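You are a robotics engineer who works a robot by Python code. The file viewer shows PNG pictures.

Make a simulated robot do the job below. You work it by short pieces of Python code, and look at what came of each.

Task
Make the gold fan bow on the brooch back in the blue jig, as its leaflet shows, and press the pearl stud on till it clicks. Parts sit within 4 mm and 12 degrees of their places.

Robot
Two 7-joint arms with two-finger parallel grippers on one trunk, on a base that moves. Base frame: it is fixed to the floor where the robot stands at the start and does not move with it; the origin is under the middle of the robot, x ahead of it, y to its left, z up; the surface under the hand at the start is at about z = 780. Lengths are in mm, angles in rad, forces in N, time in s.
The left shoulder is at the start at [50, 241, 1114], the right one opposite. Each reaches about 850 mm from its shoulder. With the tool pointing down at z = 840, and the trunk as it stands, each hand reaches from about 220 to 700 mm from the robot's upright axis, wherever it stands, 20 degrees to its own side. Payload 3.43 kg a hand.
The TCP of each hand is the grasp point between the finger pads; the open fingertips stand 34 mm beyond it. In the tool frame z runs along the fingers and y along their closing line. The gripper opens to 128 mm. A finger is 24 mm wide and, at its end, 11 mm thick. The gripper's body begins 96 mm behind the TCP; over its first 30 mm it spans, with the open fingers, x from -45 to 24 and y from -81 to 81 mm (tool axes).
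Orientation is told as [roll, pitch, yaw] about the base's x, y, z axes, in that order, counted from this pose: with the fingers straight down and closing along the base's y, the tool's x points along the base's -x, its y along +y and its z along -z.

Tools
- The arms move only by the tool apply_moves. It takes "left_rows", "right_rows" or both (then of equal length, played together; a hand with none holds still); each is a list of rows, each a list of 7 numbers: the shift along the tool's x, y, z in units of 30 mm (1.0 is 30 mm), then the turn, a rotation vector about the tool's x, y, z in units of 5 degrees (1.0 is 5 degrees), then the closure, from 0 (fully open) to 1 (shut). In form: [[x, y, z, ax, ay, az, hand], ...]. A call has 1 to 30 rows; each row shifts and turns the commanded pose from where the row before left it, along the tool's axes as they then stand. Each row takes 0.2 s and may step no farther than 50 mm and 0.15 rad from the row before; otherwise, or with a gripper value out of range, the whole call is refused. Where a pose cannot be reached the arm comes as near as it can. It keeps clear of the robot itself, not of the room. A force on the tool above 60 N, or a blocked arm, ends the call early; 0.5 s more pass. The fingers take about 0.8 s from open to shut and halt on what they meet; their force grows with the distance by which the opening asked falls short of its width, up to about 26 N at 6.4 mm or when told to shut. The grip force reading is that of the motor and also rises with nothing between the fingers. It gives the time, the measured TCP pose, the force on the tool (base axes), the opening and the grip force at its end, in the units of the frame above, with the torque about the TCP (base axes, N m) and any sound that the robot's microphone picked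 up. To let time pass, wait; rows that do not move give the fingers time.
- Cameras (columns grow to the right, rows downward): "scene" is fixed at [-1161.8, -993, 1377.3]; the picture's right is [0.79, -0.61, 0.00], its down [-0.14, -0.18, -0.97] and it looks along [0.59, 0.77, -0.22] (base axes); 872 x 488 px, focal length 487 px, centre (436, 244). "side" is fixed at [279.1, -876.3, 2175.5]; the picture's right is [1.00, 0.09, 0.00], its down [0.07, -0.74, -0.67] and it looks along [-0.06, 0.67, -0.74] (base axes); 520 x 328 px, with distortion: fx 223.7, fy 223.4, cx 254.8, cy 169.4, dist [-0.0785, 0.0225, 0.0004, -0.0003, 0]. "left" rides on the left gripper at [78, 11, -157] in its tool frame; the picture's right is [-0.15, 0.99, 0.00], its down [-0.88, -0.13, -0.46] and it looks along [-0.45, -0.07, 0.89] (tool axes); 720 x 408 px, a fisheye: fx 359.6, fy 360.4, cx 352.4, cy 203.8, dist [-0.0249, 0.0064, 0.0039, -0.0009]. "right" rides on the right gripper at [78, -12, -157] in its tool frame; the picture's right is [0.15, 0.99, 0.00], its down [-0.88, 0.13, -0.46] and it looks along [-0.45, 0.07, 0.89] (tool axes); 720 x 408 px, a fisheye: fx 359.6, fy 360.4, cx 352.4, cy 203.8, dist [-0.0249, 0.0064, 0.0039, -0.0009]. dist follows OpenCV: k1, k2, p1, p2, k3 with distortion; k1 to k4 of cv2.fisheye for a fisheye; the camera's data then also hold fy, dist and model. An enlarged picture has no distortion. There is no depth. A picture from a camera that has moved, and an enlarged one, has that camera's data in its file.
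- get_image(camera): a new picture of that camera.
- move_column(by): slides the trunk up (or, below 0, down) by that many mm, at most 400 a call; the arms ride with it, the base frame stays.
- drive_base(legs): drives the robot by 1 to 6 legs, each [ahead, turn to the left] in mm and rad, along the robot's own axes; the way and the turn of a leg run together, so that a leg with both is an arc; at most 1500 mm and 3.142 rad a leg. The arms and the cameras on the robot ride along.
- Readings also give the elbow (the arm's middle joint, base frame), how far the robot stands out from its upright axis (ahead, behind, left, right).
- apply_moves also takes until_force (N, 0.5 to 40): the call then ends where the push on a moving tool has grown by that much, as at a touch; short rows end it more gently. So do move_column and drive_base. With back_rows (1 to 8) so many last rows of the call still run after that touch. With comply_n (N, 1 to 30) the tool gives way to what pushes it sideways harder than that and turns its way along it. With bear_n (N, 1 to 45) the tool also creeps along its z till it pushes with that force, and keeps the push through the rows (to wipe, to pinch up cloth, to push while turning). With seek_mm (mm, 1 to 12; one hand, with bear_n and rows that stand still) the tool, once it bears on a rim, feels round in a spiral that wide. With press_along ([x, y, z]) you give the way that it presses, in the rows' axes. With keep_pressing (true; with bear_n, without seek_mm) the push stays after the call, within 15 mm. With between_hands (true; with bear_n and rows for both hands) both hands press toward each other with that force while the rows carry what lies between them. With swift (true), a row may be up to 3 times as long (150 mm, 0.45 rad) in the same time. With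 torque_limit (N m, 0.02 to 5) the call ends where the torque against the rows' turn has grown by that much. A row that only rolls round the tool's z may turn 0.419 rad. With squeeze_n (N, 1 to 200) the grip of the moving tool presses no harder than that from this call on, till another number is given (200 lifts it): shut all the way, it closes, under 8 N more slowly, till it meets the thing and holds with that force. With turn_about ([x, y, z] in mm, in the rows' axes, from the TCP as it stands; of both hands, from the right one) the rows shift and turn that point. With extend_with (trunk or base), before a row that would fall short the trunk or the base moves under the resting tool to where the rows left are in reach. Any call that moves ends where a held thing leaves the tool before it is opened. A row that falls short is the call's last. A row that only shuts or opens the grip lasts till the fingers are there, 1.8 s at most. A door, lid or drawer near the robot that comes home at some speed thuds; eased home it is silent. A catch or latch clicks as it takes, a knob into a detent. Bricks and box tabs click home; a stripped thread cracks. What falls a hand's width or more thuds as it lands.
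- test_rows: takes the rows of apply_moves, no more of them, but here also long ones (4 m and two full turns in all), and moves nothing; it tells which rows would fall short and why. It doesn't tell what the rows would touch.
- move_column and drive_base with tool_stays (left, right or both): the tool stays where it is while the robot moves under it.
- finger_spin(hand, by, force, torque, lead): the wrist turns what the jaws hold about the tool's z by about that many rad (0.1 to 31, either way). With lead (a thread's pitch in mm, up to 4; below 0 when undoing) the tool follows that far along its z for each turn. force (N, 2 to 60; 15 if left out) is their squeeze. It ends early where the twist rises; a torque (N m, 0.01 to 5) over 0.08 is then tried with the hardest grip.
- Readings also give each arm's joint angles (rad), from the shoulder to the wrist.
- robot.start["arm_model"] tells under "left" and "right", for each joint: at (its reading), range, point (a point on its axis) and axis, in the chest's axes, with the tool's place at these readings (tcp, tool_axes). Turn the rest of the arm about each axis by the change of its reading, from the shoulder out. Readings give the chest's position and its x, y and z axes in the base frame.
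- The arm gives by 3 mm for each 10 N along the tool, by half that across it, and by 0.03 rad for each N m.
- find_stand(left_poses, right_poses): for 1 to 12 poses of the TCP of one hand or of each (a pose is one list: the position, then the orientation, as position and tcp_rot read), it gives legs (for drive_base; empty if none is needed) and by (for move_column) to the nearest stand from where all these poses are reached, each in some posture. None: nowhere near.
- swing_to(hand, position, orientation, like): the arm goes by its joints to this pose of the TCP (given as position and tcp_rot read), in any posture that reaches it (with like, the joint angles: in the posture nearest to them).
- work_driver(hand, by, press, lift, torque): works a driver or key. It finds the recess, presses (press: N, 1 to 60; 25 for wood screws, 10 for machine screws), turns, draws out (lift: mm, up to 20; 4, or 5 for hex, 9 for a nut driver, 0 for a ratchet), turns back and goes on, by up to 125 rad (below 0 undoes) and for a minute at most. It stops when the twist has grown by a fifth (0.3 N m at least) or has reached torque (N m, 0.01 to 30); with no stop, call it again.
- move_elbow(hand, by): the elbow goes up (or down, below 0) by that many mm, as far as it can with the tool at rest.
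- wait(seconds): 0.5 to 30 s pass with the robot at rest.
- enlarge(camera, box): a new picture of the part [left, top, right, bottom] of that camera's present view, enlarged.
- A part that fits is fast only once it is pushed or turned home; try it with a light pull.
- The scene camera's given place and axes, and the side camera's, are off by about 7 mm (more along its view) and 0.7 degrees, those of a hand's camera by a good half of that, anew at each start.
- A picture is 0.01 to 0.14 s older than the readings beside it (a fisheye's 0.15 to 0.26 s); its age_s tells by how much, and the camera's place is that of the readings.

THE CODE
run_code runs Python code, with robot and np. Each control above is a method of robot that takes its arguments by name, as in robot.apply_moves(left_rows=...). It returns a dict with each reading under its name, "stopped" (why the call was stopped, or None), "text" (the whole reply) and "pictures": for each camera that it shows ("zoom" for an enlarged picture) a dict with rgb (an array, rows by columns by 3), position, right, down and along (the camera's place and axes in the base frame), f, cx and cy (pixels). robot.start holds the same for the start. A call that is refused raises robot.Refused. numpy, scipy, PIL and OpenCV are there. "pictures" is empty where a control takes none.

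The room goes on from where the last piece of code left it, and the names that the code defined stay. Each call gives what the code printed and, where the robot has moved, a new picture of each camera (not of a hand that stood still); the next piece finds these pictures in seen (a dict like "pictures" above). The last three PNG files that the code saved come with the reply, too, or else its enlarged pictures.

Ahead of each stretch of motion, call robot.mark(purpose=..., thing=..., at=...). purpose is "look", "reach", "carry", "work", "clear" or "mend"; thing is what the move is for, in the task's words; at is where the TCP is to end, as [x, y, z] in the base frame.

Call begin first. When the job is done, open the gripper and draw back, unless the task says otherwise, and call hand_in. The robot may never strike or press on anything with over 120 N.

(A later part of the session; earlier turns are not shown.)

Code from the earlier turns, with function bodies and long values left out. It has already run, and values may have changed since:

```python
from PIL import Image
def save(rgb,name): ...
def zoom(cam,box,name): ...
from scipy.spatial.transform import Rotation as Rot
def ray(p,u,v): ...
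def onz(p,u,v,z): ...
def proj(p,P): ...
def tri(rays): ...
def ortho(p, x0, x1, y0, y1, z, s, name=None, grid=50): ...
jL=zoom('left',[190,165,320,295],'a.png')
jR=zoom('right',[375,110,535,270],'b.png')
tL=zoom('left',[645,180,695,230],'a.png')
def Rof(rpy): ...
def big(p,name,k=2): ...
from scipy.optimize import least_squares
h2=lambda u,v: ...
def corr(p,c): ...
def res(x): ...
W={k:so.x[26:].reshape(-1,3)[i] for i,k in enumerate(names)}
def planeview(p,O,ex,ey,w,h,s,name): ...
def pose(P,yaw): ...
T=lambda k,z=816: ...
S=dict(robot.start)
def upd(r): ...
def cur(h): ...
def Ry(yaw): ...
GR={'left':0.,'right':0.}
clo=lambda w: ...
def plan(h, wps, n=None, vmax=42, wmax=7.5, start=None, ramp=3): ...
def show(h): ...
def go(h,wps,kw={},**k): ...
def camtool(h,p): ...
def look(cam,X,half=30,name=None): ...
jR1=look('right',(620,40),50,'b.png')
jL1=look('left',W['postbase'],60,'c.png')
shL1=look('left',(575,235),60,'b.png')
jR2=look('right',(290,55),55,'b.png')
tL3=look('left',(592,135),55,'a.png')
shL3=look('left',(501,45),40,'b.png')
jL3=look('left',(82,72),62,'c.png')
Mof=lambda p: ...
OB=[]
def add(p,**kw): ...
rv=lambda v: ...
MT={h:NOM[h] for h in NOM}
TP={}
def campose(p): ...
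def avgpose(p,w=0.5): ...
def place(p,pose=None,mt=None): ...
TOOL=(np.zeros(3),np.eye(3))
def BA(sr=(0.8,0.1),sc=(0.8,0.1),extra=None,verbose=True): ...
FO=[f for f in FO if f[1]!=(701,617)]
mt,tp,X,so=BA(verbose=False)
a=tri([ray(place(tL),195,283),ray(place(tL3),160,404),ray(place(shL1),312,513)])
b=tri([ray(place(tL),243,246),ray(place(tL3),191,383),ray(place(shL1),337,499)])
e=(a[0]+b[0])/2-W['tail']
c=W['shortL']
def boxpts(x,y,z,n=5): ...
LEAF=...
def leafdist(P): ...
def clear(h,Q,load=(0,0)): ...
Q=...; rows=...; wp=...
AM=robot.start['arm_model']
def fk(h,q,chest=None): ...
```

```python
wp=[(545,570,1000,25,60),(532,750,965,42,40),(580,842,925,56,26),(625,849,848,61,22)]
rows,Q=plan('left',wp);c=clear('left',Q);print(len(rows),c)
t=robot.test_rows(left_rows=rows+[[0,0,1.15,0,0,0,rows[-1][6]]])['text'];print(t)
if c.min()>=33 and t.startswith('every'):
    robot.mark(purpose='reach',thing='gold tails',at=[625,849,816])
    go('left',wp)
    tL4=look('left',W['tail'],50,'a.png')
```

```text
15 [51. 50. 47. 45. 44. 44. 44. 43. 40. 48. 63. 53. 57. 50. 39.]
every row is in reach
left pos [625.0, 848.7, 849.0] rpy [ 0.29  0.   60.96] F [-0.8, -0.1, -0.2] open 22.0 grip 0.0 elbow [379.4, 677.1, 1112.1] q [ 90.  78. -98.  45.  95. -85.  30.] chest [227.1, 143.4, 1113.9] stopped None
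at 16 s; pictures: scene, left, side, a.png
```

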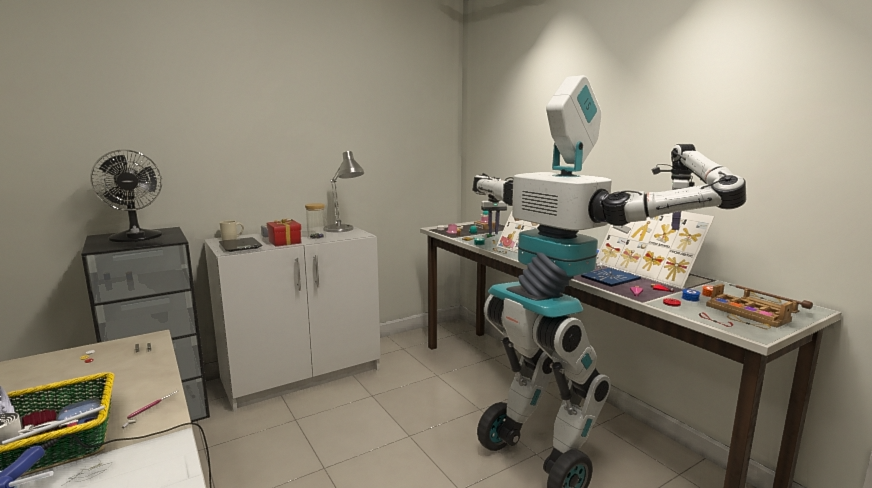

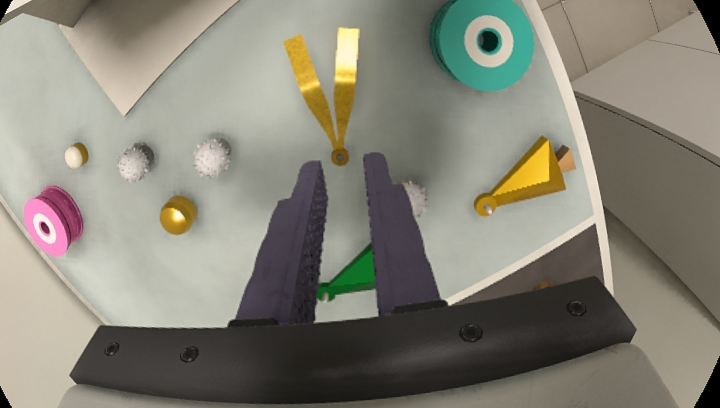

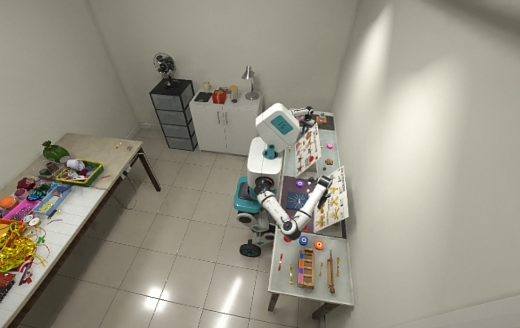

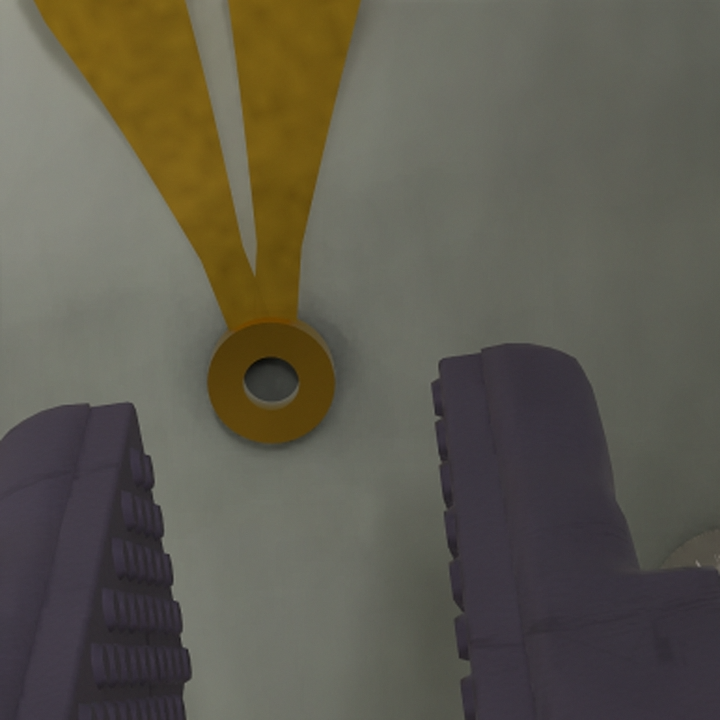

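```python
stL4=look('left',(76,155),30,'a.png'); stL4b=look('left',(130,170),110,'b.png')
def intool(p,uv,z): return onz(place(p,TOOL),*uv,z)
print('ring',onz(place(tL4),271.5,383.5,784.06),'pose',avgpose(tL4)[0],campose(tL4)[0],fk('left',S['left_joint angles'])[0])
print('fingers',intool(tL4,(133,403),34),intool(tL4,(440,360),34))
P,R=avgpose(tL4);print('ring in tool',R.T@(onz(place(tL4),271.5,383.5,784.06)-P), 'dia',np.linalg.norm(onz(place(tL4),207.5,383,784.06)-onz(place(tL4),335,383,784.06)))
print(np.degrees(Rot.from_matrix(campose(tL4)[1]@np.diag([-1,1,-1.])).as_euler('xyz')))
```

```text
ring [627.59 846.44 784.06] pose [625.45 849.04 848.25] [625.9  849.38 847.5 ] [624.29 849.36 848.12]
fingers [ 11.89 -12.09  34.  ] [11.84 12.43 34.  ]
ring in tool [ 1.29 -3.38 64.17] dia 11.680844612589226
[ 0.16 -0.09 61.13]
at 16 s; pictures: a.png, b.png
```

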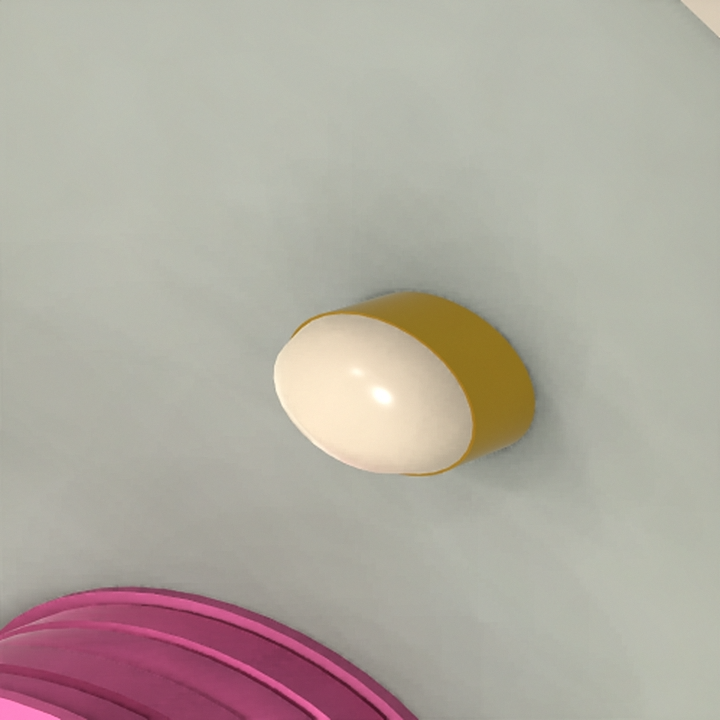

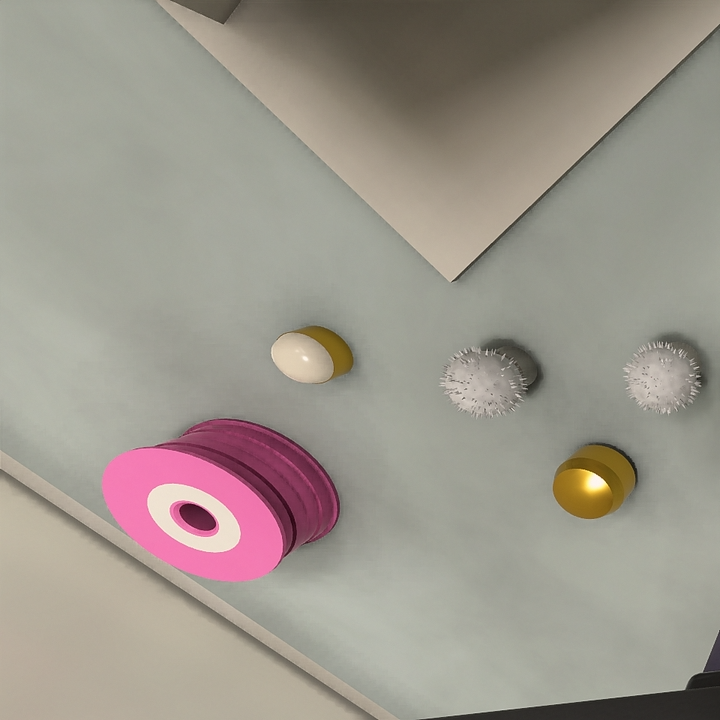

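```python
def rel(h,steps,**kw):
    # steps: (dx,dy,dz mm in tool axes[, rx,ry,rz deg][, opening])
    rows=[]
    for s in steps:
        s=list(s); g=clo(s[6]) if len(s)>6 else (rows[-1][6] if rows else GR[h]); s=(s+[0,0,0])[:6]
        rows.append([float(a) for a in (s[0]/30,s[1]/30,s[2]/30,s[3]/5,s[4]/5,s[5]/5,g)])
    r=upd(robot.apply_moves(**{h+'_rows':rows},**kw)); GR[h]=rows[-1][6]; show(h); return r
def descend(dx,dy,dzs,nl=4,rot=(0,0,0)):
    return [((dx/nl,dy/nl,d,*(np.array(rot)/nl)) if i<nl else (0,0,d)) for i,d in enumerate(dzs)]
r=rel('left',descend(1.0,-3.5,[4,5,5,5,4,3,2]+[1]*13,rot=(0.2,0,0)),until_force=3); print(r['text'])
tL5=look('left',(347,185),40,'a.png')
```

```text
left pos [628.1, 847.6, 814.0] rpy [-0.29 -0.06 61.02] F [-0.1, 0.6, 0.0] open 22.0 grip 0.4 elbow [383.7, 674.0, 1105.2] q [  88.   76. -105.   44.  102.  -78.   29.] chest [227.0, 143.3, 1113.7] stopped stopped in row 16 (left hand): the force on the tool changed by as much as was asked; the commanded pose now lies on the row's line, as far along as the tool got
t: 20.3
left_position: [628.1, 847.6, 814.0]
left_tcp_rot: [-0.005, -0.001, 1.065]
left_ft_force: [-0.1, 0.6, 0.0]
left_torque: [0.01, 0.03, -0.05]
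left_opening: 22.0
left_grip_force: 0.4
left_joint angles: [1.539, 1.33, -1.826, 0.766, 1.778, -1.365, 0.511]
left_elbow: [383.7, 674.0, 1105.2]
right_position: [584.0, -133.9, 1049.7]
right_tcp_rot: [0.004, -0.002, -1.072]
right_ft_force: [-0.5, 0.5, 0.9]
right_torque: [-0.02, 0.01, -0.01]
right_opening: 59.6
right_grip_force: 0.0
right_joint angles: [1.986, 1.054, -1.47, 2.019, -1.173, 1.885, -1.059]
right_elbow: [416.0, -363.6, 1185.2]
left joints allow a turn about the tool's z of: [3.491, -2.443]
trunk travel left (down, up): [-286.0, 115.0]
robot x, y, heading: [225.2, 142.4, -0.026]
stands out: [447.0, 280.0, 767.0, 564.0]
chest position: [227.0, 143.3, 1113.7]
chest axes: [[0.9996, -0.0298, 0.0], [0.0298, 0.9996, 0.0], [0.0, 0.0, 1.0]]
stops so far: 1
stopped in row 16 (left hand): the force on the tool changed by as much as was asked; the commanded pose now lies on the row's line, as far along as the tool got
at 20 s; pictures: scene, left, side, a.png
```

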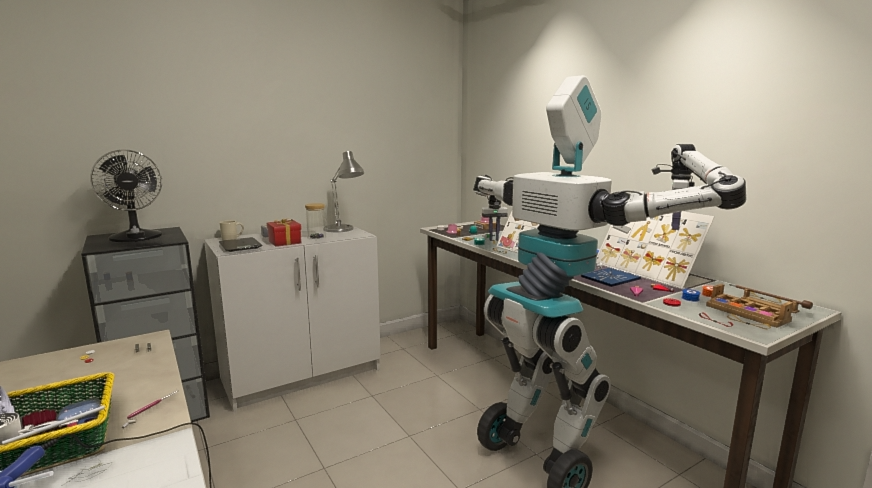

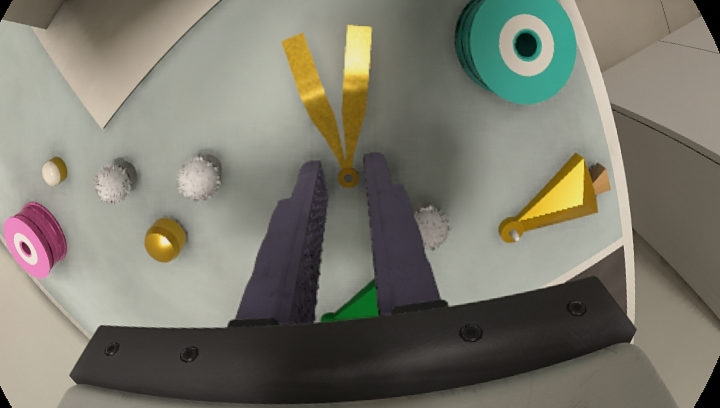

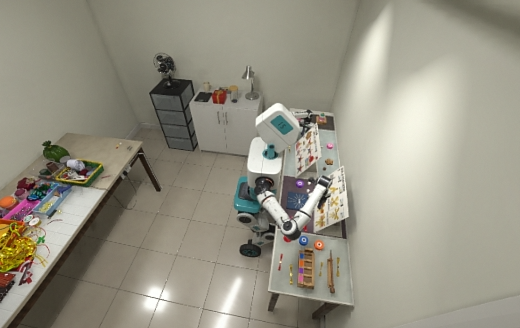

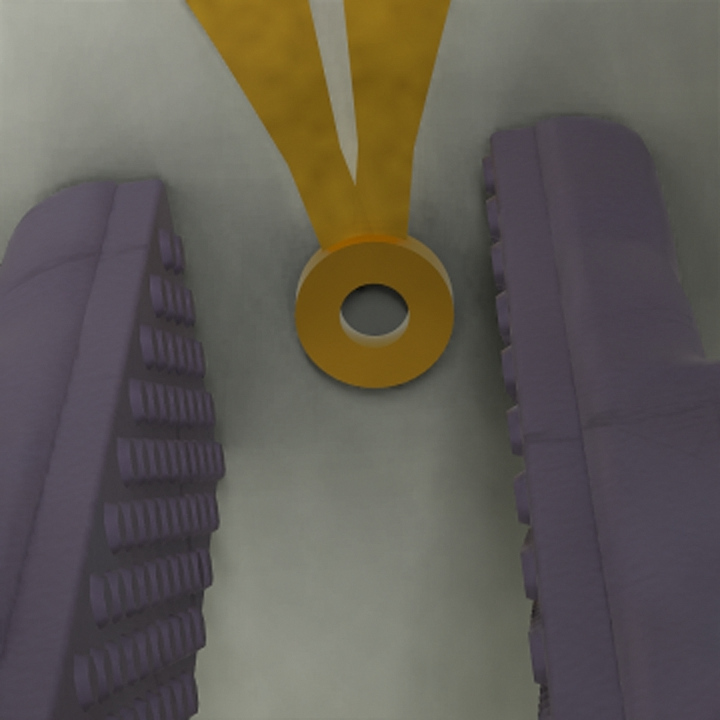

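```python
from scipy.ndimage import map_coordinates, gaussian_filter
def fitcirc(q,c0,r0,band=0.6,angs=None):
    # edge fit of a level circle in the frame of the placed picture q
    im=gaussian_filter(q['rgb'].astype(float),(0.8,0.8,0)); c=np.array(c0,float); r=r0
    A=np.radians(np.arange(0,360,4) if angs is None else angs)
    for b in(band,band/2):
        rs=r+np.linspace(-b,b,49); pts=[]
        for a in A:
            uv=proj(q,c+np.outer(rs,[np.cos(a),np.sin(a),0]))
            v=np.array([map_coordinates(im[...,k],[uv[:,1],uv[:,0]],order=1) for k in range(3)])
            g=np.linalg.norm(np.gradient(v,axis=1),axis=0); g=gaussian_filter(g,1.5); i=g.argmax()
            if 0<i<48: pts.append(c[:2]+rs[i]*np.array([np.cos(a),np.sin(a)]))
        pts=np.array(pts); s=least_squares(lambda x:np.linalg.norm(pts-x[:2],axis=1)-x[2],[*c[:2],r],loss='cauchy',f_scale=0.05)
        c[:2]=s.x[:2]; r=s.x[2]
    return c,round(2*r,3),round(float(np.median(np.abs(s.fun))),3)
q=place(tL5,TOOL);c=onz(q,375,315,31);print(c,fitcirc(q,c,5.9),fitcirc(q,c,2.55))
q=place(tL4,TOOL);c4=onz(q,271.5,383.5,65.5);print(c4,fitcirc(q,c4,5.9),fitcirc(q,c4,2.55))
print(campose(tL5)[0],fk('left',S['left_joint angles'])[0],onz(place(tL5),375,315,783))
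stL5=look('left',(54,171),30,'b.png'); tL5b=look('left',(335,110),100,'a.png')
```

```text
[ 0.18  1.97 31.  ] (array([ 0.16,  1.89, 31.  ]), np.float64(11.804), 0.012) (array([ 0.17,  1.89, 31.  ]), np.float64(5.158), 0.014)
[ 0.83 -3.49 65.5 ] (array([ 0.87, -3.56, 65.5 ]), np.float64(11.737), 0.012) (array([ 0.88, -3.54, 65.5 ]), np.float64(5.123), 0.013)
[627.11 846.48 812.51] [626.88 847.94 813.37] [625.76 847.55 783.  ]
at 20 s; pictures: b.png, a.png
```

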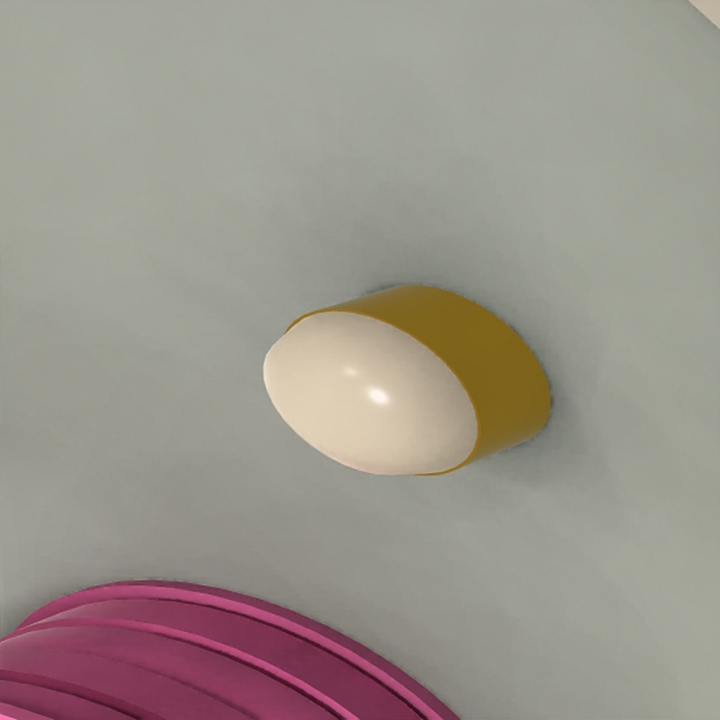

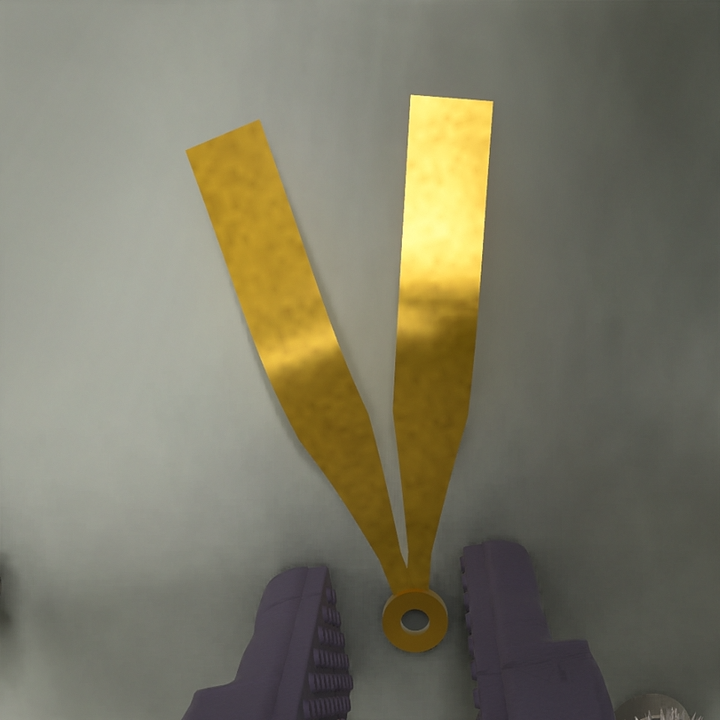

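```python
r=rel('left',[(0,1.2,0,0,0,0,20),(0,0,0,0,0,0,0)],squeeze_n=12)
tL6=look('left',(347,185),40,'a.png')
q=place(tL6,TOOL);print(fitcirc(q,(0.1,0.3,31),5.9,1.2),fitcirc(q,(0.1,0.3,31),2.55,1.0))
```

```text
left pos [627.1, 847.7, 813.9] rpy [-0.29 -0.06 61.02] F [0.4, -0.6, 0.5] open 11.1 grip 12.3 elbow [383.1, 675.9, 1109.1] q [  88.   76. -105.   44.  102.  -78.   29.] chest [227.1, 143.4, 1113.8] stopped None
(array([-0.92,  0.05, 31.  ]), np.float64(11.815), 0.019) (array([-0.44,  0.16, 31.  ]), np.float64(4.34), 0.066)
at 22 s; pictures: scene, left, side, a.png
```

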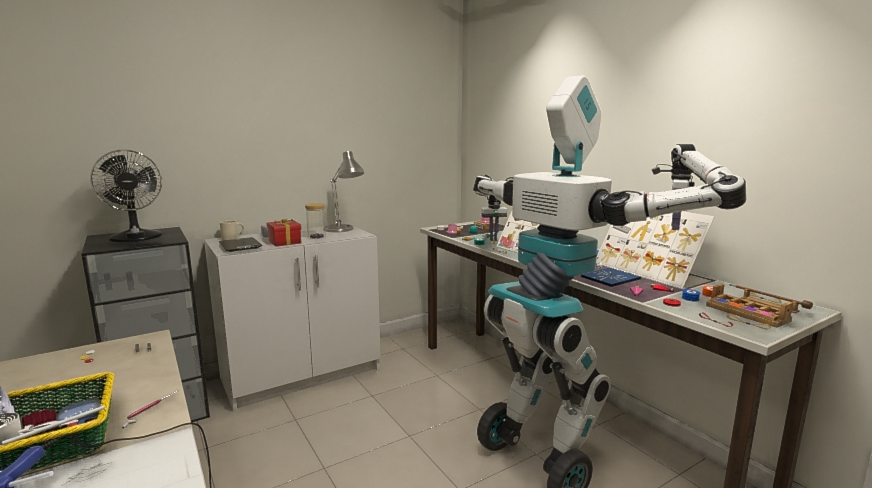

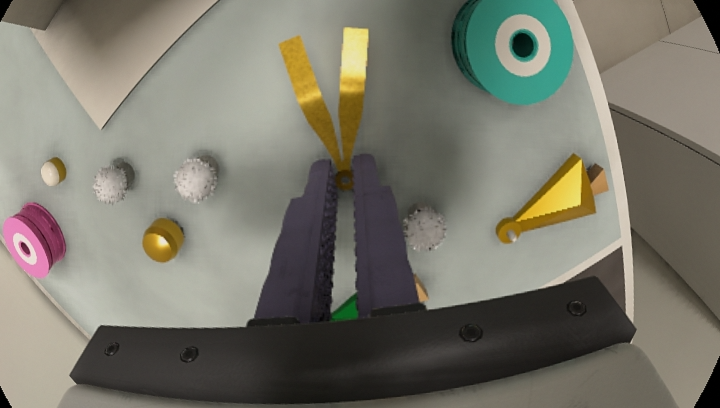

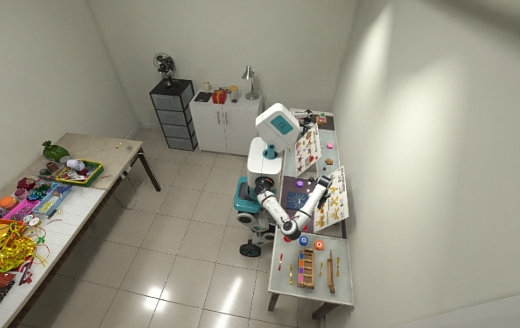

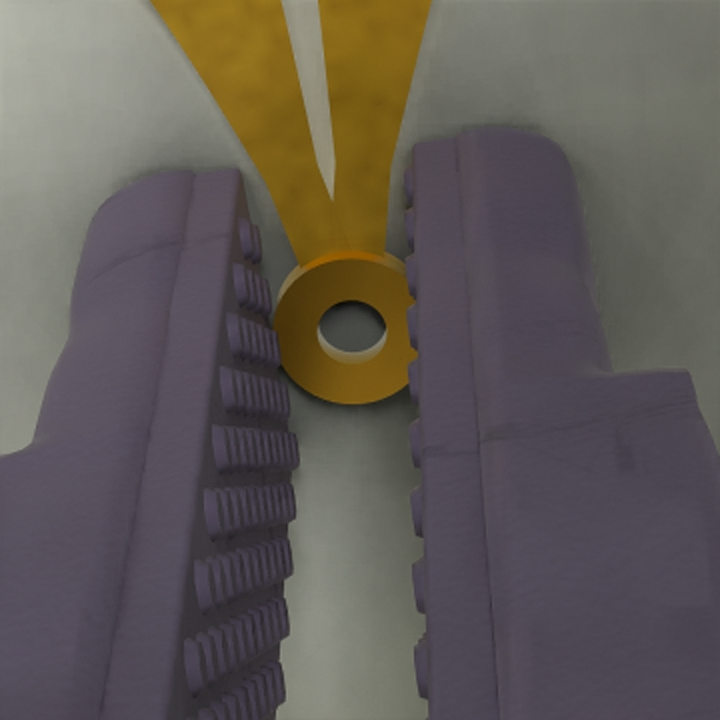

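```python
def safego(h,wp,load=(0,0),minc=25,mark=None,tail=None,**k):
    rows,Q=plan(h,wp,**k);c=clear(h,Q,load)
    t=robot.test_rows(**{h+'_rows':rows+([[0,0,tail/30,0,0,0,rows[-1][6]]] if tail and len(rows)<30 else [])})['text'];print(len(rows),c,t)
    if c.min()>=minc and t.startswith('every'):
        if mark: robot.mark(purpose=mark[0],thing=mark[1],at=[float(a) for a in mark[2]])
        go(h,wp,**k); return True
    return False
wp=[(622,850,870,61,None),(578,842,925,54,None),(532,750,965,40,None),(543,570,985,22,None),(546,330,980,3,None),(539,130,925,-5,None),(537.2,81.2,868,-5,None)]
if safego('left',wp,(0,82),mark=('carry','gold tails',[537,81,829]),tail=40,vmax=46):
    jL7=look('left',(347,175),40,'a.png'); jL7b=look('left',(345,135),125,'b.png')
```

```text
23 [ 29.  46.  34.  55.  65.  56.  55.  55.  54.  52.  51.  50.  48.  47.  46.  45.  46.  72.  80. 105. 129. 116. 109.] every row is in reach
left pos [536.5, 81.2, 866.8] rpy [ 0.29  0.   -4.93] F [-0.6, 0.5, -0.2] open 11.0 grip 11.6 elbow [591.6, 370.4, 1163.6] q [  99.    3. -100.  108.   96.  -78.  100.] chest [227.1, 143.3, 1113.8] stopped None
at 27 s; pictures: scene, left, side, a.png, b.png
```

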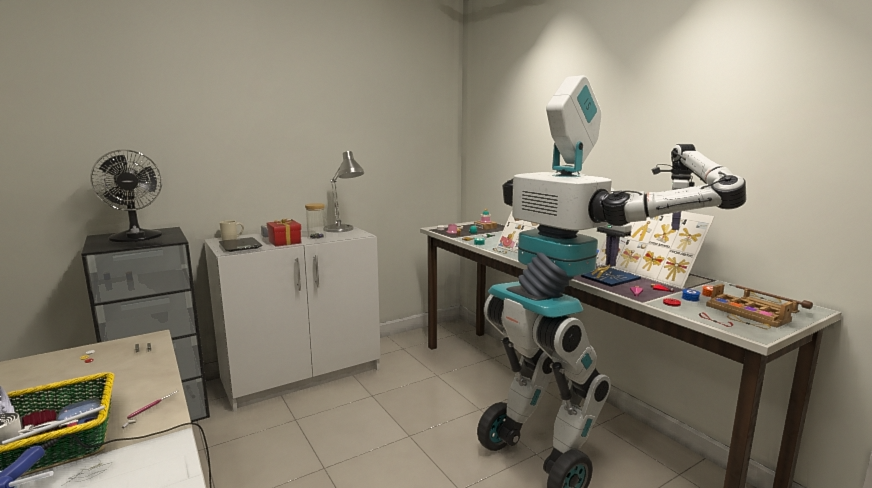

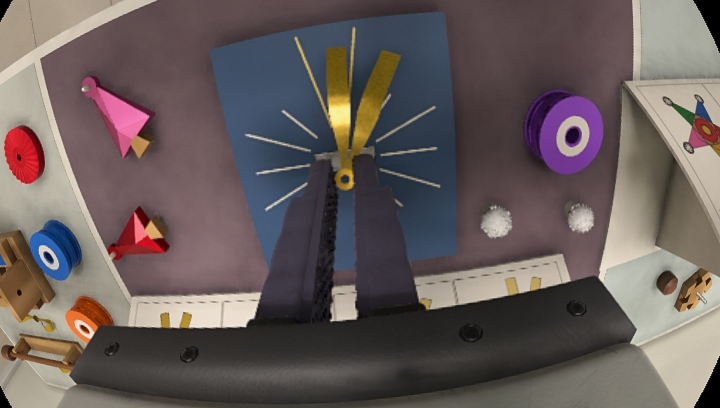

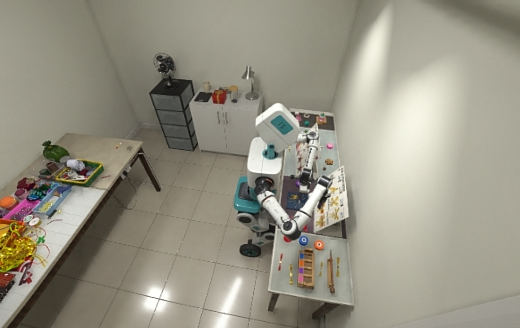

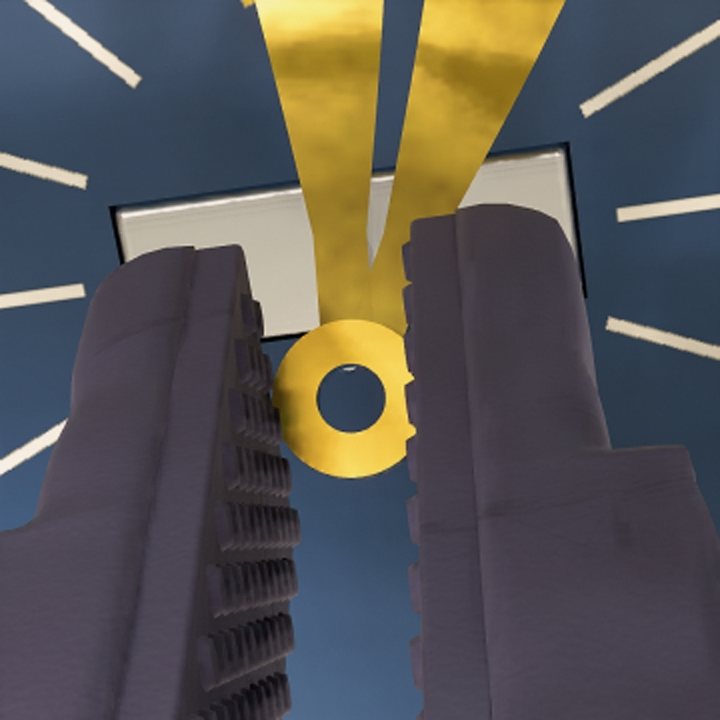

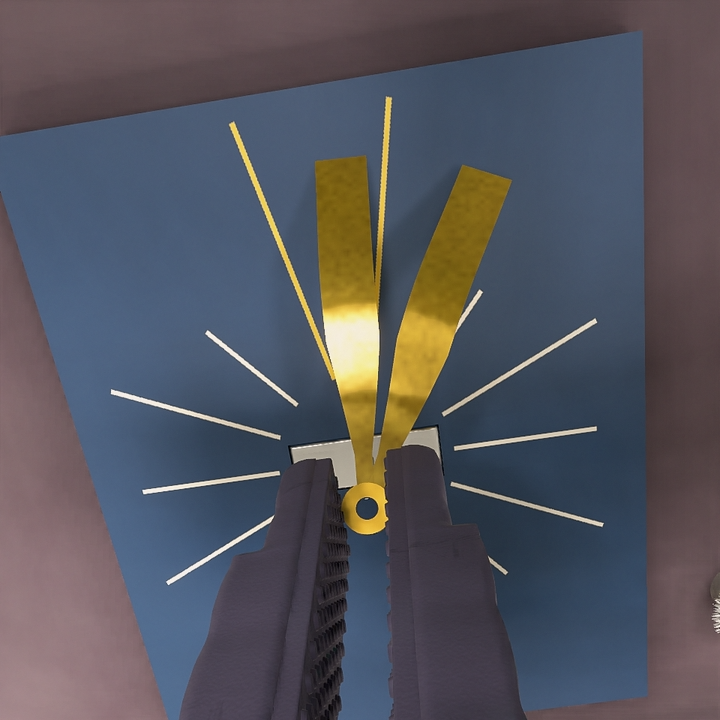

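```python
sc7=zoom('scene',[580,252,640,290],'a.png')
sd7=robot.enlarge(camera='side',box=[284,186,314,212])['pictures']['zoom'];big(sd7,'b.png')
jR7=look('right',(440,40),40,'c.png')
q=place(tL5b,TOOL); ends=np.array([onz(q,*uv,33.5) for uv in((185.5,151),(259,120),(411,95),(493,101))])-[0.16,1.89,31]; print(ends)
def fitpart(pts,obsl,c0):
    def r(x):
        R=rv(x[3:]);return np.concatenate([proj(place(p,TOOL),x[:3]+R@np.array(P))[0]-uv for P,(p,uv) in zip(pts,obsl)]+[(x[:3]-c0)/1.0])
    s=least_squares(r,np.r_[c0,0,-0.3,0.2]);return s.x,s.fun
x,f=fitpart(list(ends)+[np.zeros(3)],[(jL7b,(315.5,161)),(jL7b,(366,156)),(jL7b,(463,165.5)),(jL7b,(511,180)),(jL7,(351,398.5))],np.array([-0.9,0,31]))
print(x[:3],Rot.from_rotvec(x[3:]).as_euler('YZX',degrees=True),f)
P,R=avgpose(jL7);print(P+(x[:3]+ends@rv(x[3:]).T)@R.T)
```

```text
a.png (488, 872, 3) 6249.1
[[ 80.12 -22.8    2.5 ]
 [ 82.57 -10.98   2.5 ]
 [ 82.52  11.91   2.5 ]
 [ 79.99  23.8    2.5 ]]
[-0.34  0.09 31.52] [-29.4   14.68   0.21] [-0.74  0.42 -0.35 -0.13 -0.3  -0.37  1.4   0.57 -0.01 -0.1   0.56  0.09  0.52]
[[465.62  86.69 792.48]
 [467.23  98.65 792.79]
 [474.28 120.24 795.65]
 [479.99 130.64 798.33]]
at 27 s; pictures: a.png, b.png, c.png
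```

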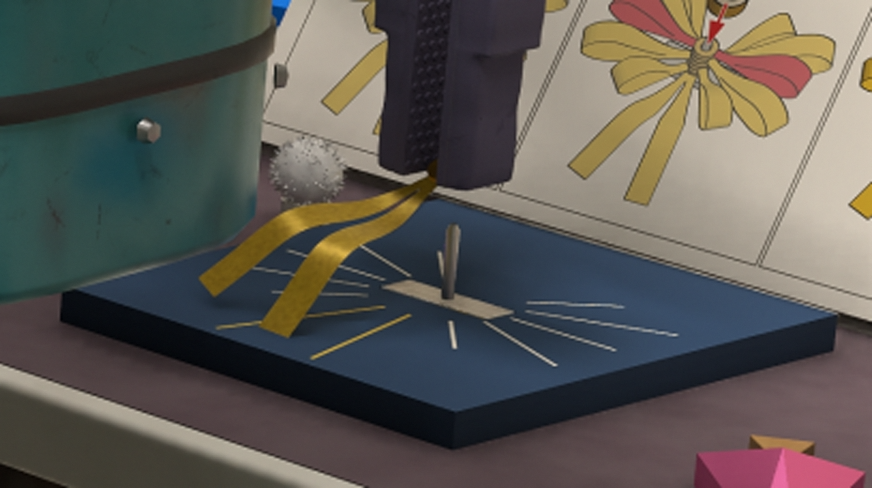

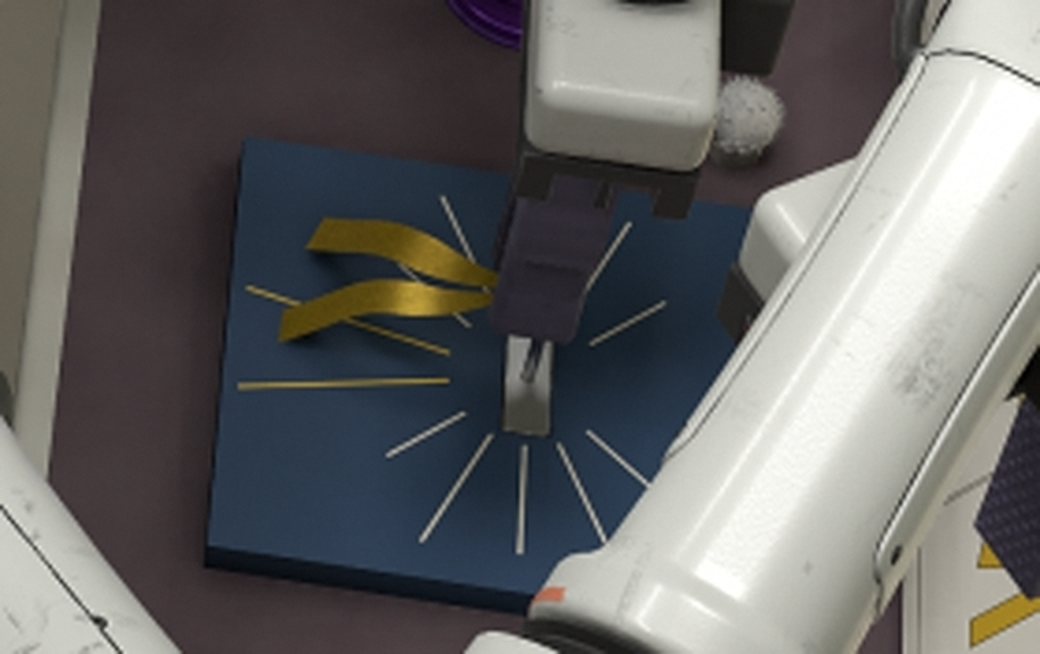

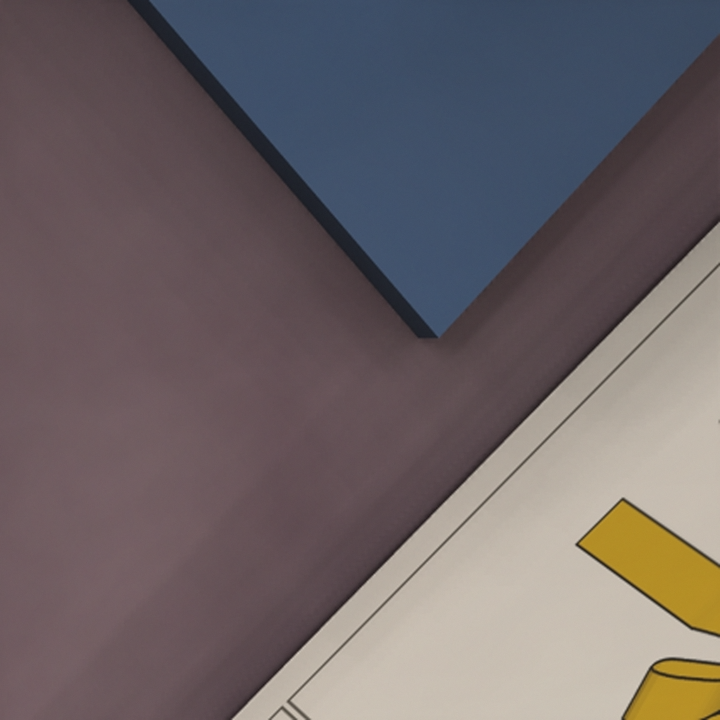

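```python
q=place(tL5,TOOL)
for t in (2,2.5,3):
    uv=proj(q,[[0.17-2.58,1.89,31+t],[0.16+5.9*np.cos(.8),1.89+5.9*np.sin(.8),31+t],[0.16+5.9*np.cos(.8),1.89-5.9*np.sin(.8),31+t]]);print(t,uv.ravel())
im=Image.fromarray(tL5['rgb'][220:400,285:465]).resize((720,720),Image.LANCZOS);im.save('a.png')
JL=[(s*90+a,24,ro) for s in(1,-1) for a,ro in((0,61),(24,69),(-24,69),(49,53),(-49,53))]+[(168,24,87),(192,24,87)]
def jiglines(q,c,yaw,dbg=None):
    # q placed in an upright frame; returns ridge points and end points on the plane z=c[2]
    g=gaussian_filter(q['rgb'][...,:2].astype(float).mean(2),0.6);H,Wd=g.shape;out=[]
    rb=q['rgb'][...,2].astype(float)-q['rgb'][...,0]
    def samp(P,img=g):
        uv=proj(q,P);return map_coordinates(img,[uv[:,1],uv[:,0]],order=1,cval=-999)
    for a,ri,ro in JL:
        A=np.radians(a+yaw);u=np.array([np.cos(A),np.sin(A),0]);n=np.array([-u[1],u[0],0]);ts=np.linspace(-3,3,61);pts=[]
        for r in np.arange(ri+2,ro-2,1.0):
            P=c+r*u+np.outer(ts,n);v=samp(P);b=samp(P,rb)
            if v.min()<0 or b[:4].mean()<22 or b[-4:].mean()<22: continue
            bg=(v[:4].mean()+v[-4:].mean())/2
            if v.max()-bg<50: continue
            w=np.clip((v-bg)/(v.max()-bg)-0.2,0,None)
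            if (w>0.3).sum()>20: continue
            pts.append(c+r*u+n*(w@ts/w.sum()))
        if len(pts)<5: continue
        pts=np.array(pts);m=pts.mean(0);e=[]
        for r in(ri,ro):
            ss=np.linspace(-4,4,81);k=pts[0] if r==ri else pts[-1]
            P=c+r*u+n*((k-c)@n)+np.outer(ss,u)*(1 if r==ro else -1);v=samp(P);b=samp(P,rb)
            if v.min()<0 or b[-6:].mean()<22 or v[:6].mean()-v[-6:].mean()<50 or abs((k-c)@u-r)>5: e.append(None);continue
            w=np.clip((v-v[-6:].mean())/(v[:6].mean()-v[-6:].mean()),0,1);e.append(P[0]+(P[1]-P[0])*(w.sum()-0.5))
        out.append((a,ri,ro,pts,e))
    return out
def jigfit(p,c=None,yaw=-5.0,verbose=False):
    q=place(p);c=np.array(W['postbase'] if c is None else c,float)
    best=None
    for dx,dy in[(0,0),(2.5,0),(-2.5,0),(0,2.5),(0,-2.5)]:
        n=sum(len(l[3]) for l in jiglines(q,c+[dx,dy,0],yaw))
        if best is None or n>best[0]: best=(n,c+[dx,dy,0])
    c=best[1]
    for it in range(2):
        L=jiglines(q,c,yaw)
        def r(x):
            o=[]
            for a,ri,ro,pts,e in L:
                A=np.radians(a+x[2]);u=np.array([np.cos(A),np.sin(A)]);o+=list((pts[:,:2]-x[:2])@[-u[1],u[0]])
                for rr,E in zip((ri,ro),e):
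                    if E is not None:o.append((E[:2]-x[:2])@u-rr*x[3])
            return np.array(o)
        s=least_squares(r,[c[0],c[1],yaw,1],loss='cauchy',f_scale=0.15);c[:2]=s.x[:2];yaw=s.x[2]
    if verbose:
        for a,ri,ro,pts,e in L:
            d=pts.mean(0)-c;print(a,len(pts),round((np.degrees(np.arctan2(d[1],d[0]))-yaw-a+180)%360-180,2),[None if E is None else round(float(np.linalg.norm(E-c)),2) for E in e])
    return c,round(yaw,2),round(s.x[3],4),len(L),round(float(np.median(np.abs(s.fun))),3)
print(jigfit(jL7b,verbose=True));print(jigfit(jL1,verbose=True))
for p in(jL,jR,jR1,jR2,jL3):print(jigfit(p))
c=W['posttip'];ortho(place(jR2),c[0]-12,c[0]+12,c[1]-12,c[1]+12,815,25,'b.png',2);
```

```text
2 [379.14 336.01 422.07 246.59 309.66 262.3 ]
2.5 [379.14 333.38 421.97 244.11 309.81 259.79]
3 [379.14 330.76 421.87 241.65 309.96 257.29]
90 33 0.02 [None, 62.49]
114 41 0.29 [24.03, 69.54]
66 41 -0.43 [None, 69.59]
-90 33 0.03 [None, 62.47]
-66 31 0.6 [None, 69.3]
-114 41 -0.34 [23.95, 69.36]
-139 25 0.11 [23.96, 53.21]
168 18 -0.03 [None, 87.49]
192 45 -0.01 [None, 87.51]
(array([540.14,  80.73, 794.14]), np.float64(-5.18), np.float64(1.0055), 9, 0.099)
90 33 -0.07 [None, 62.06]
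114 41 0.23 [23.89, 68.93]
66 34 -0.51 [24.03, None]
139 25 -0.24 [23.77, 52.85]
41 25 0.1 [23.92, 53.06]
-90 33 -0.15 [23.57, 62.14]
-66 41 0.4 [23.92, 68.84]
-114 41 -0.43 [23.88, 69.04]
-41 25 -0.03 [None, 52.85]
-139 25 0.12 [23.78, 52.93]
168 59 0.0 [23.72, 86.76]
192 59 0.02 [23.69, 86.86]
(array([537.98,  80.98, 794.14]), np.float64(-5.05), np.float64(0.9979), 12, 0.088)
(array([538.06,  80.99, 794.14]), np.float64(-5.02), np.float64(0.9975), 12, 0.094)
(array([537.98,  81.07, 794.14]), np.float64(-5.06), np.float64(0.997), 8, 0.051)
(array([537.82,  81.11, 794.14]), np.float64(-5.04), np.float64(0.998), 12, 0.096)
(array([537.97,  81.13, 794.14]), np.float64(-4.98), np.float64(0.9996), 12, 0.089)
(array([537.96,  80.89, 794.14]), np.float64(-4.95), np.float64(0.9994), 12, 0.113)
at 27 s; pictures: a.png, b.png
```

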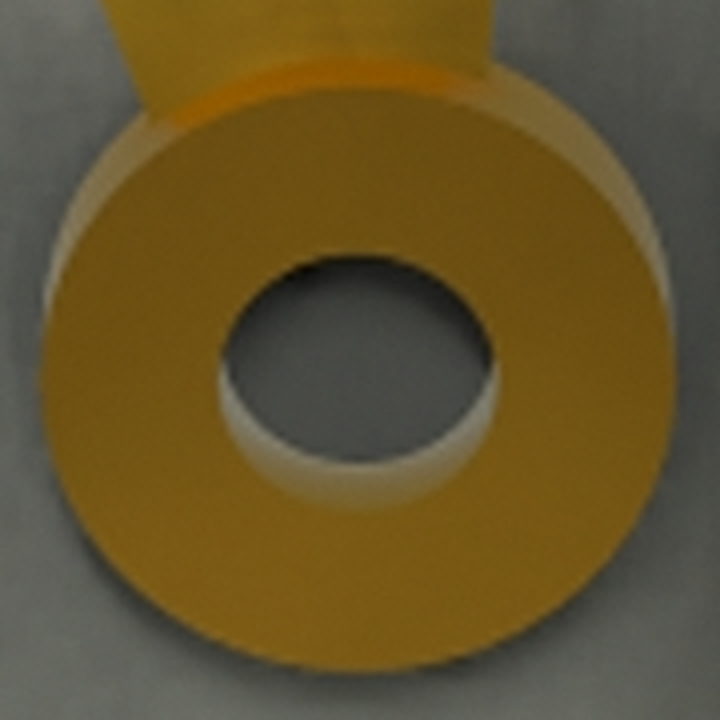

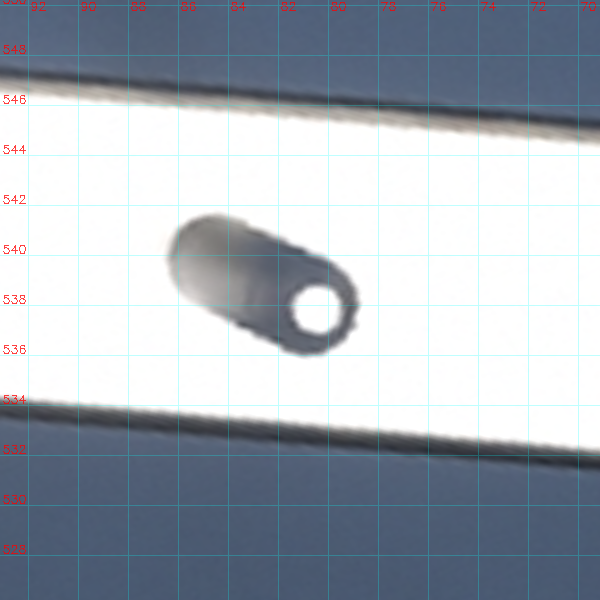

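```python
JL=[(s*90+a,24,ro) for s in(1,-1) for a,ro in((0,62.1),(24.4,69),(-24.4,69),(48.9,53),(-48.9,53))]+[(168,24,87),(192,24,87)]
def post(p,c=None):
    c,yaw,sc,n,e=jigfit(p,c);o=place(p)['position'];c2=o+(c-o)/sc
    P,R=TP.get((p['cam'],p['id'])) or avgpose(p);tip=c2+[0,0,24.3]
    print('jig',c2,'yaw',yaw,'scale',sc,'lines',n,'err',e,'| tip in tool',R.T@(tip-P),'| tilt',np.degrees(R.T@[0,0,-1.])[:2],'| tcp',P)
    return R.T@(tip-P)
tip=post(jL7b)
print(proj(place(jL7,TOOL),[tip,tip+[-1,0,0]]))
for p in(jL,jR,jR1,jR2,jL3):print(jigfit(p))
```

```text
jig [539.71  80.93 795.53] yaw -5.14 scale 1.0062 lines 9 err 0.035 | tip in tool [-3.29 -0.86 47.18] | tilt [ 0.01 -0.17] | tcp [536.49  81.93 867.01]
[[346.83 356.69]
 [348.74 368.07]]
(array([538.07,  80.97, 794.14]), np.float64(-5.06), np.float64(0.9977), 12, 0.033)
(array([538.04,  81.04, 794.14]), np.float64(-5.08), np.float64(0.9974), 8, 0.032)
(array([537.85,  81.11, 794.14]), np.float64(-5.04), np.float64(0.9984), 12, 0.028)
(array([538.01,  81.14, 794.14]), np.float64(-4.99), np.float64(0.9993), 12, 0.059)
(array([537.98,  80.85, 794.14]), np.float64(-5.04), np.float64(0.9991), 12, 0.07)
at 27 s; pictures: none, as the robot has not moved
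```

```python
def relto(h,d,rot=(0,0,0),n=3,opening=None,**kw):
    # d, rot in the present tool axes
    R=np.eye(3);st_=[];w=np.sin(np.pi*(np.arange(n)+0.5)/n)+0.3;w/=w.sum()
    for k in w:
        st_.append((*(R.T@np.array(d)*k),*(np.array(rot)*k))+(() if opening is None else (opening,)));R=R@rv(np.radians(np.array(rot)*k))
    return rel(h,st_,**kw)
ringp=np.array([-1.1,0.05,33.5]);d=np.array([-3.4,-0.85,47.2-2.5])-rv([0,0,np.radians(-14.7)])@ringp;print(d)
relto('left',d,(0,0,-14.7),n=5)
jL8=look('left',(347,175),40,'a.png'); jL8b=look('left',(345,135),125,'b.png');tip=post(jL8b,[539.7,81,795.5])
sc8=zoom('scene',[580,252,640,290],'c.png')
```

```text
[-2.35 -1.18 11.2 ]
left pos [539.1, 80.3, 854.9] rpy [ 0.23 -0.06  9.68] F [0.7, 0.8, 0.1] open 10.6 grip 12.0 elbow [592.1, 367.8, 1161.0] q [ 100.    3. -102.  107.   96.  -76.  114.] chest [227.0, 143.4, 1113.6] stopped None
jig [540.29  81.38 792.6 ] yaw -3.2 scale 0.9866 lines 10 err 0.039 | tip in tool [-1.69  0.24 38.36] | tilt [ 0.05 -0.24] | tcp [538.65  80.7  855.26]
c.png (488, 872, 3) 6249.1
at 28 s; pictures: scene, left, side, a.png, b.png, c.png
```

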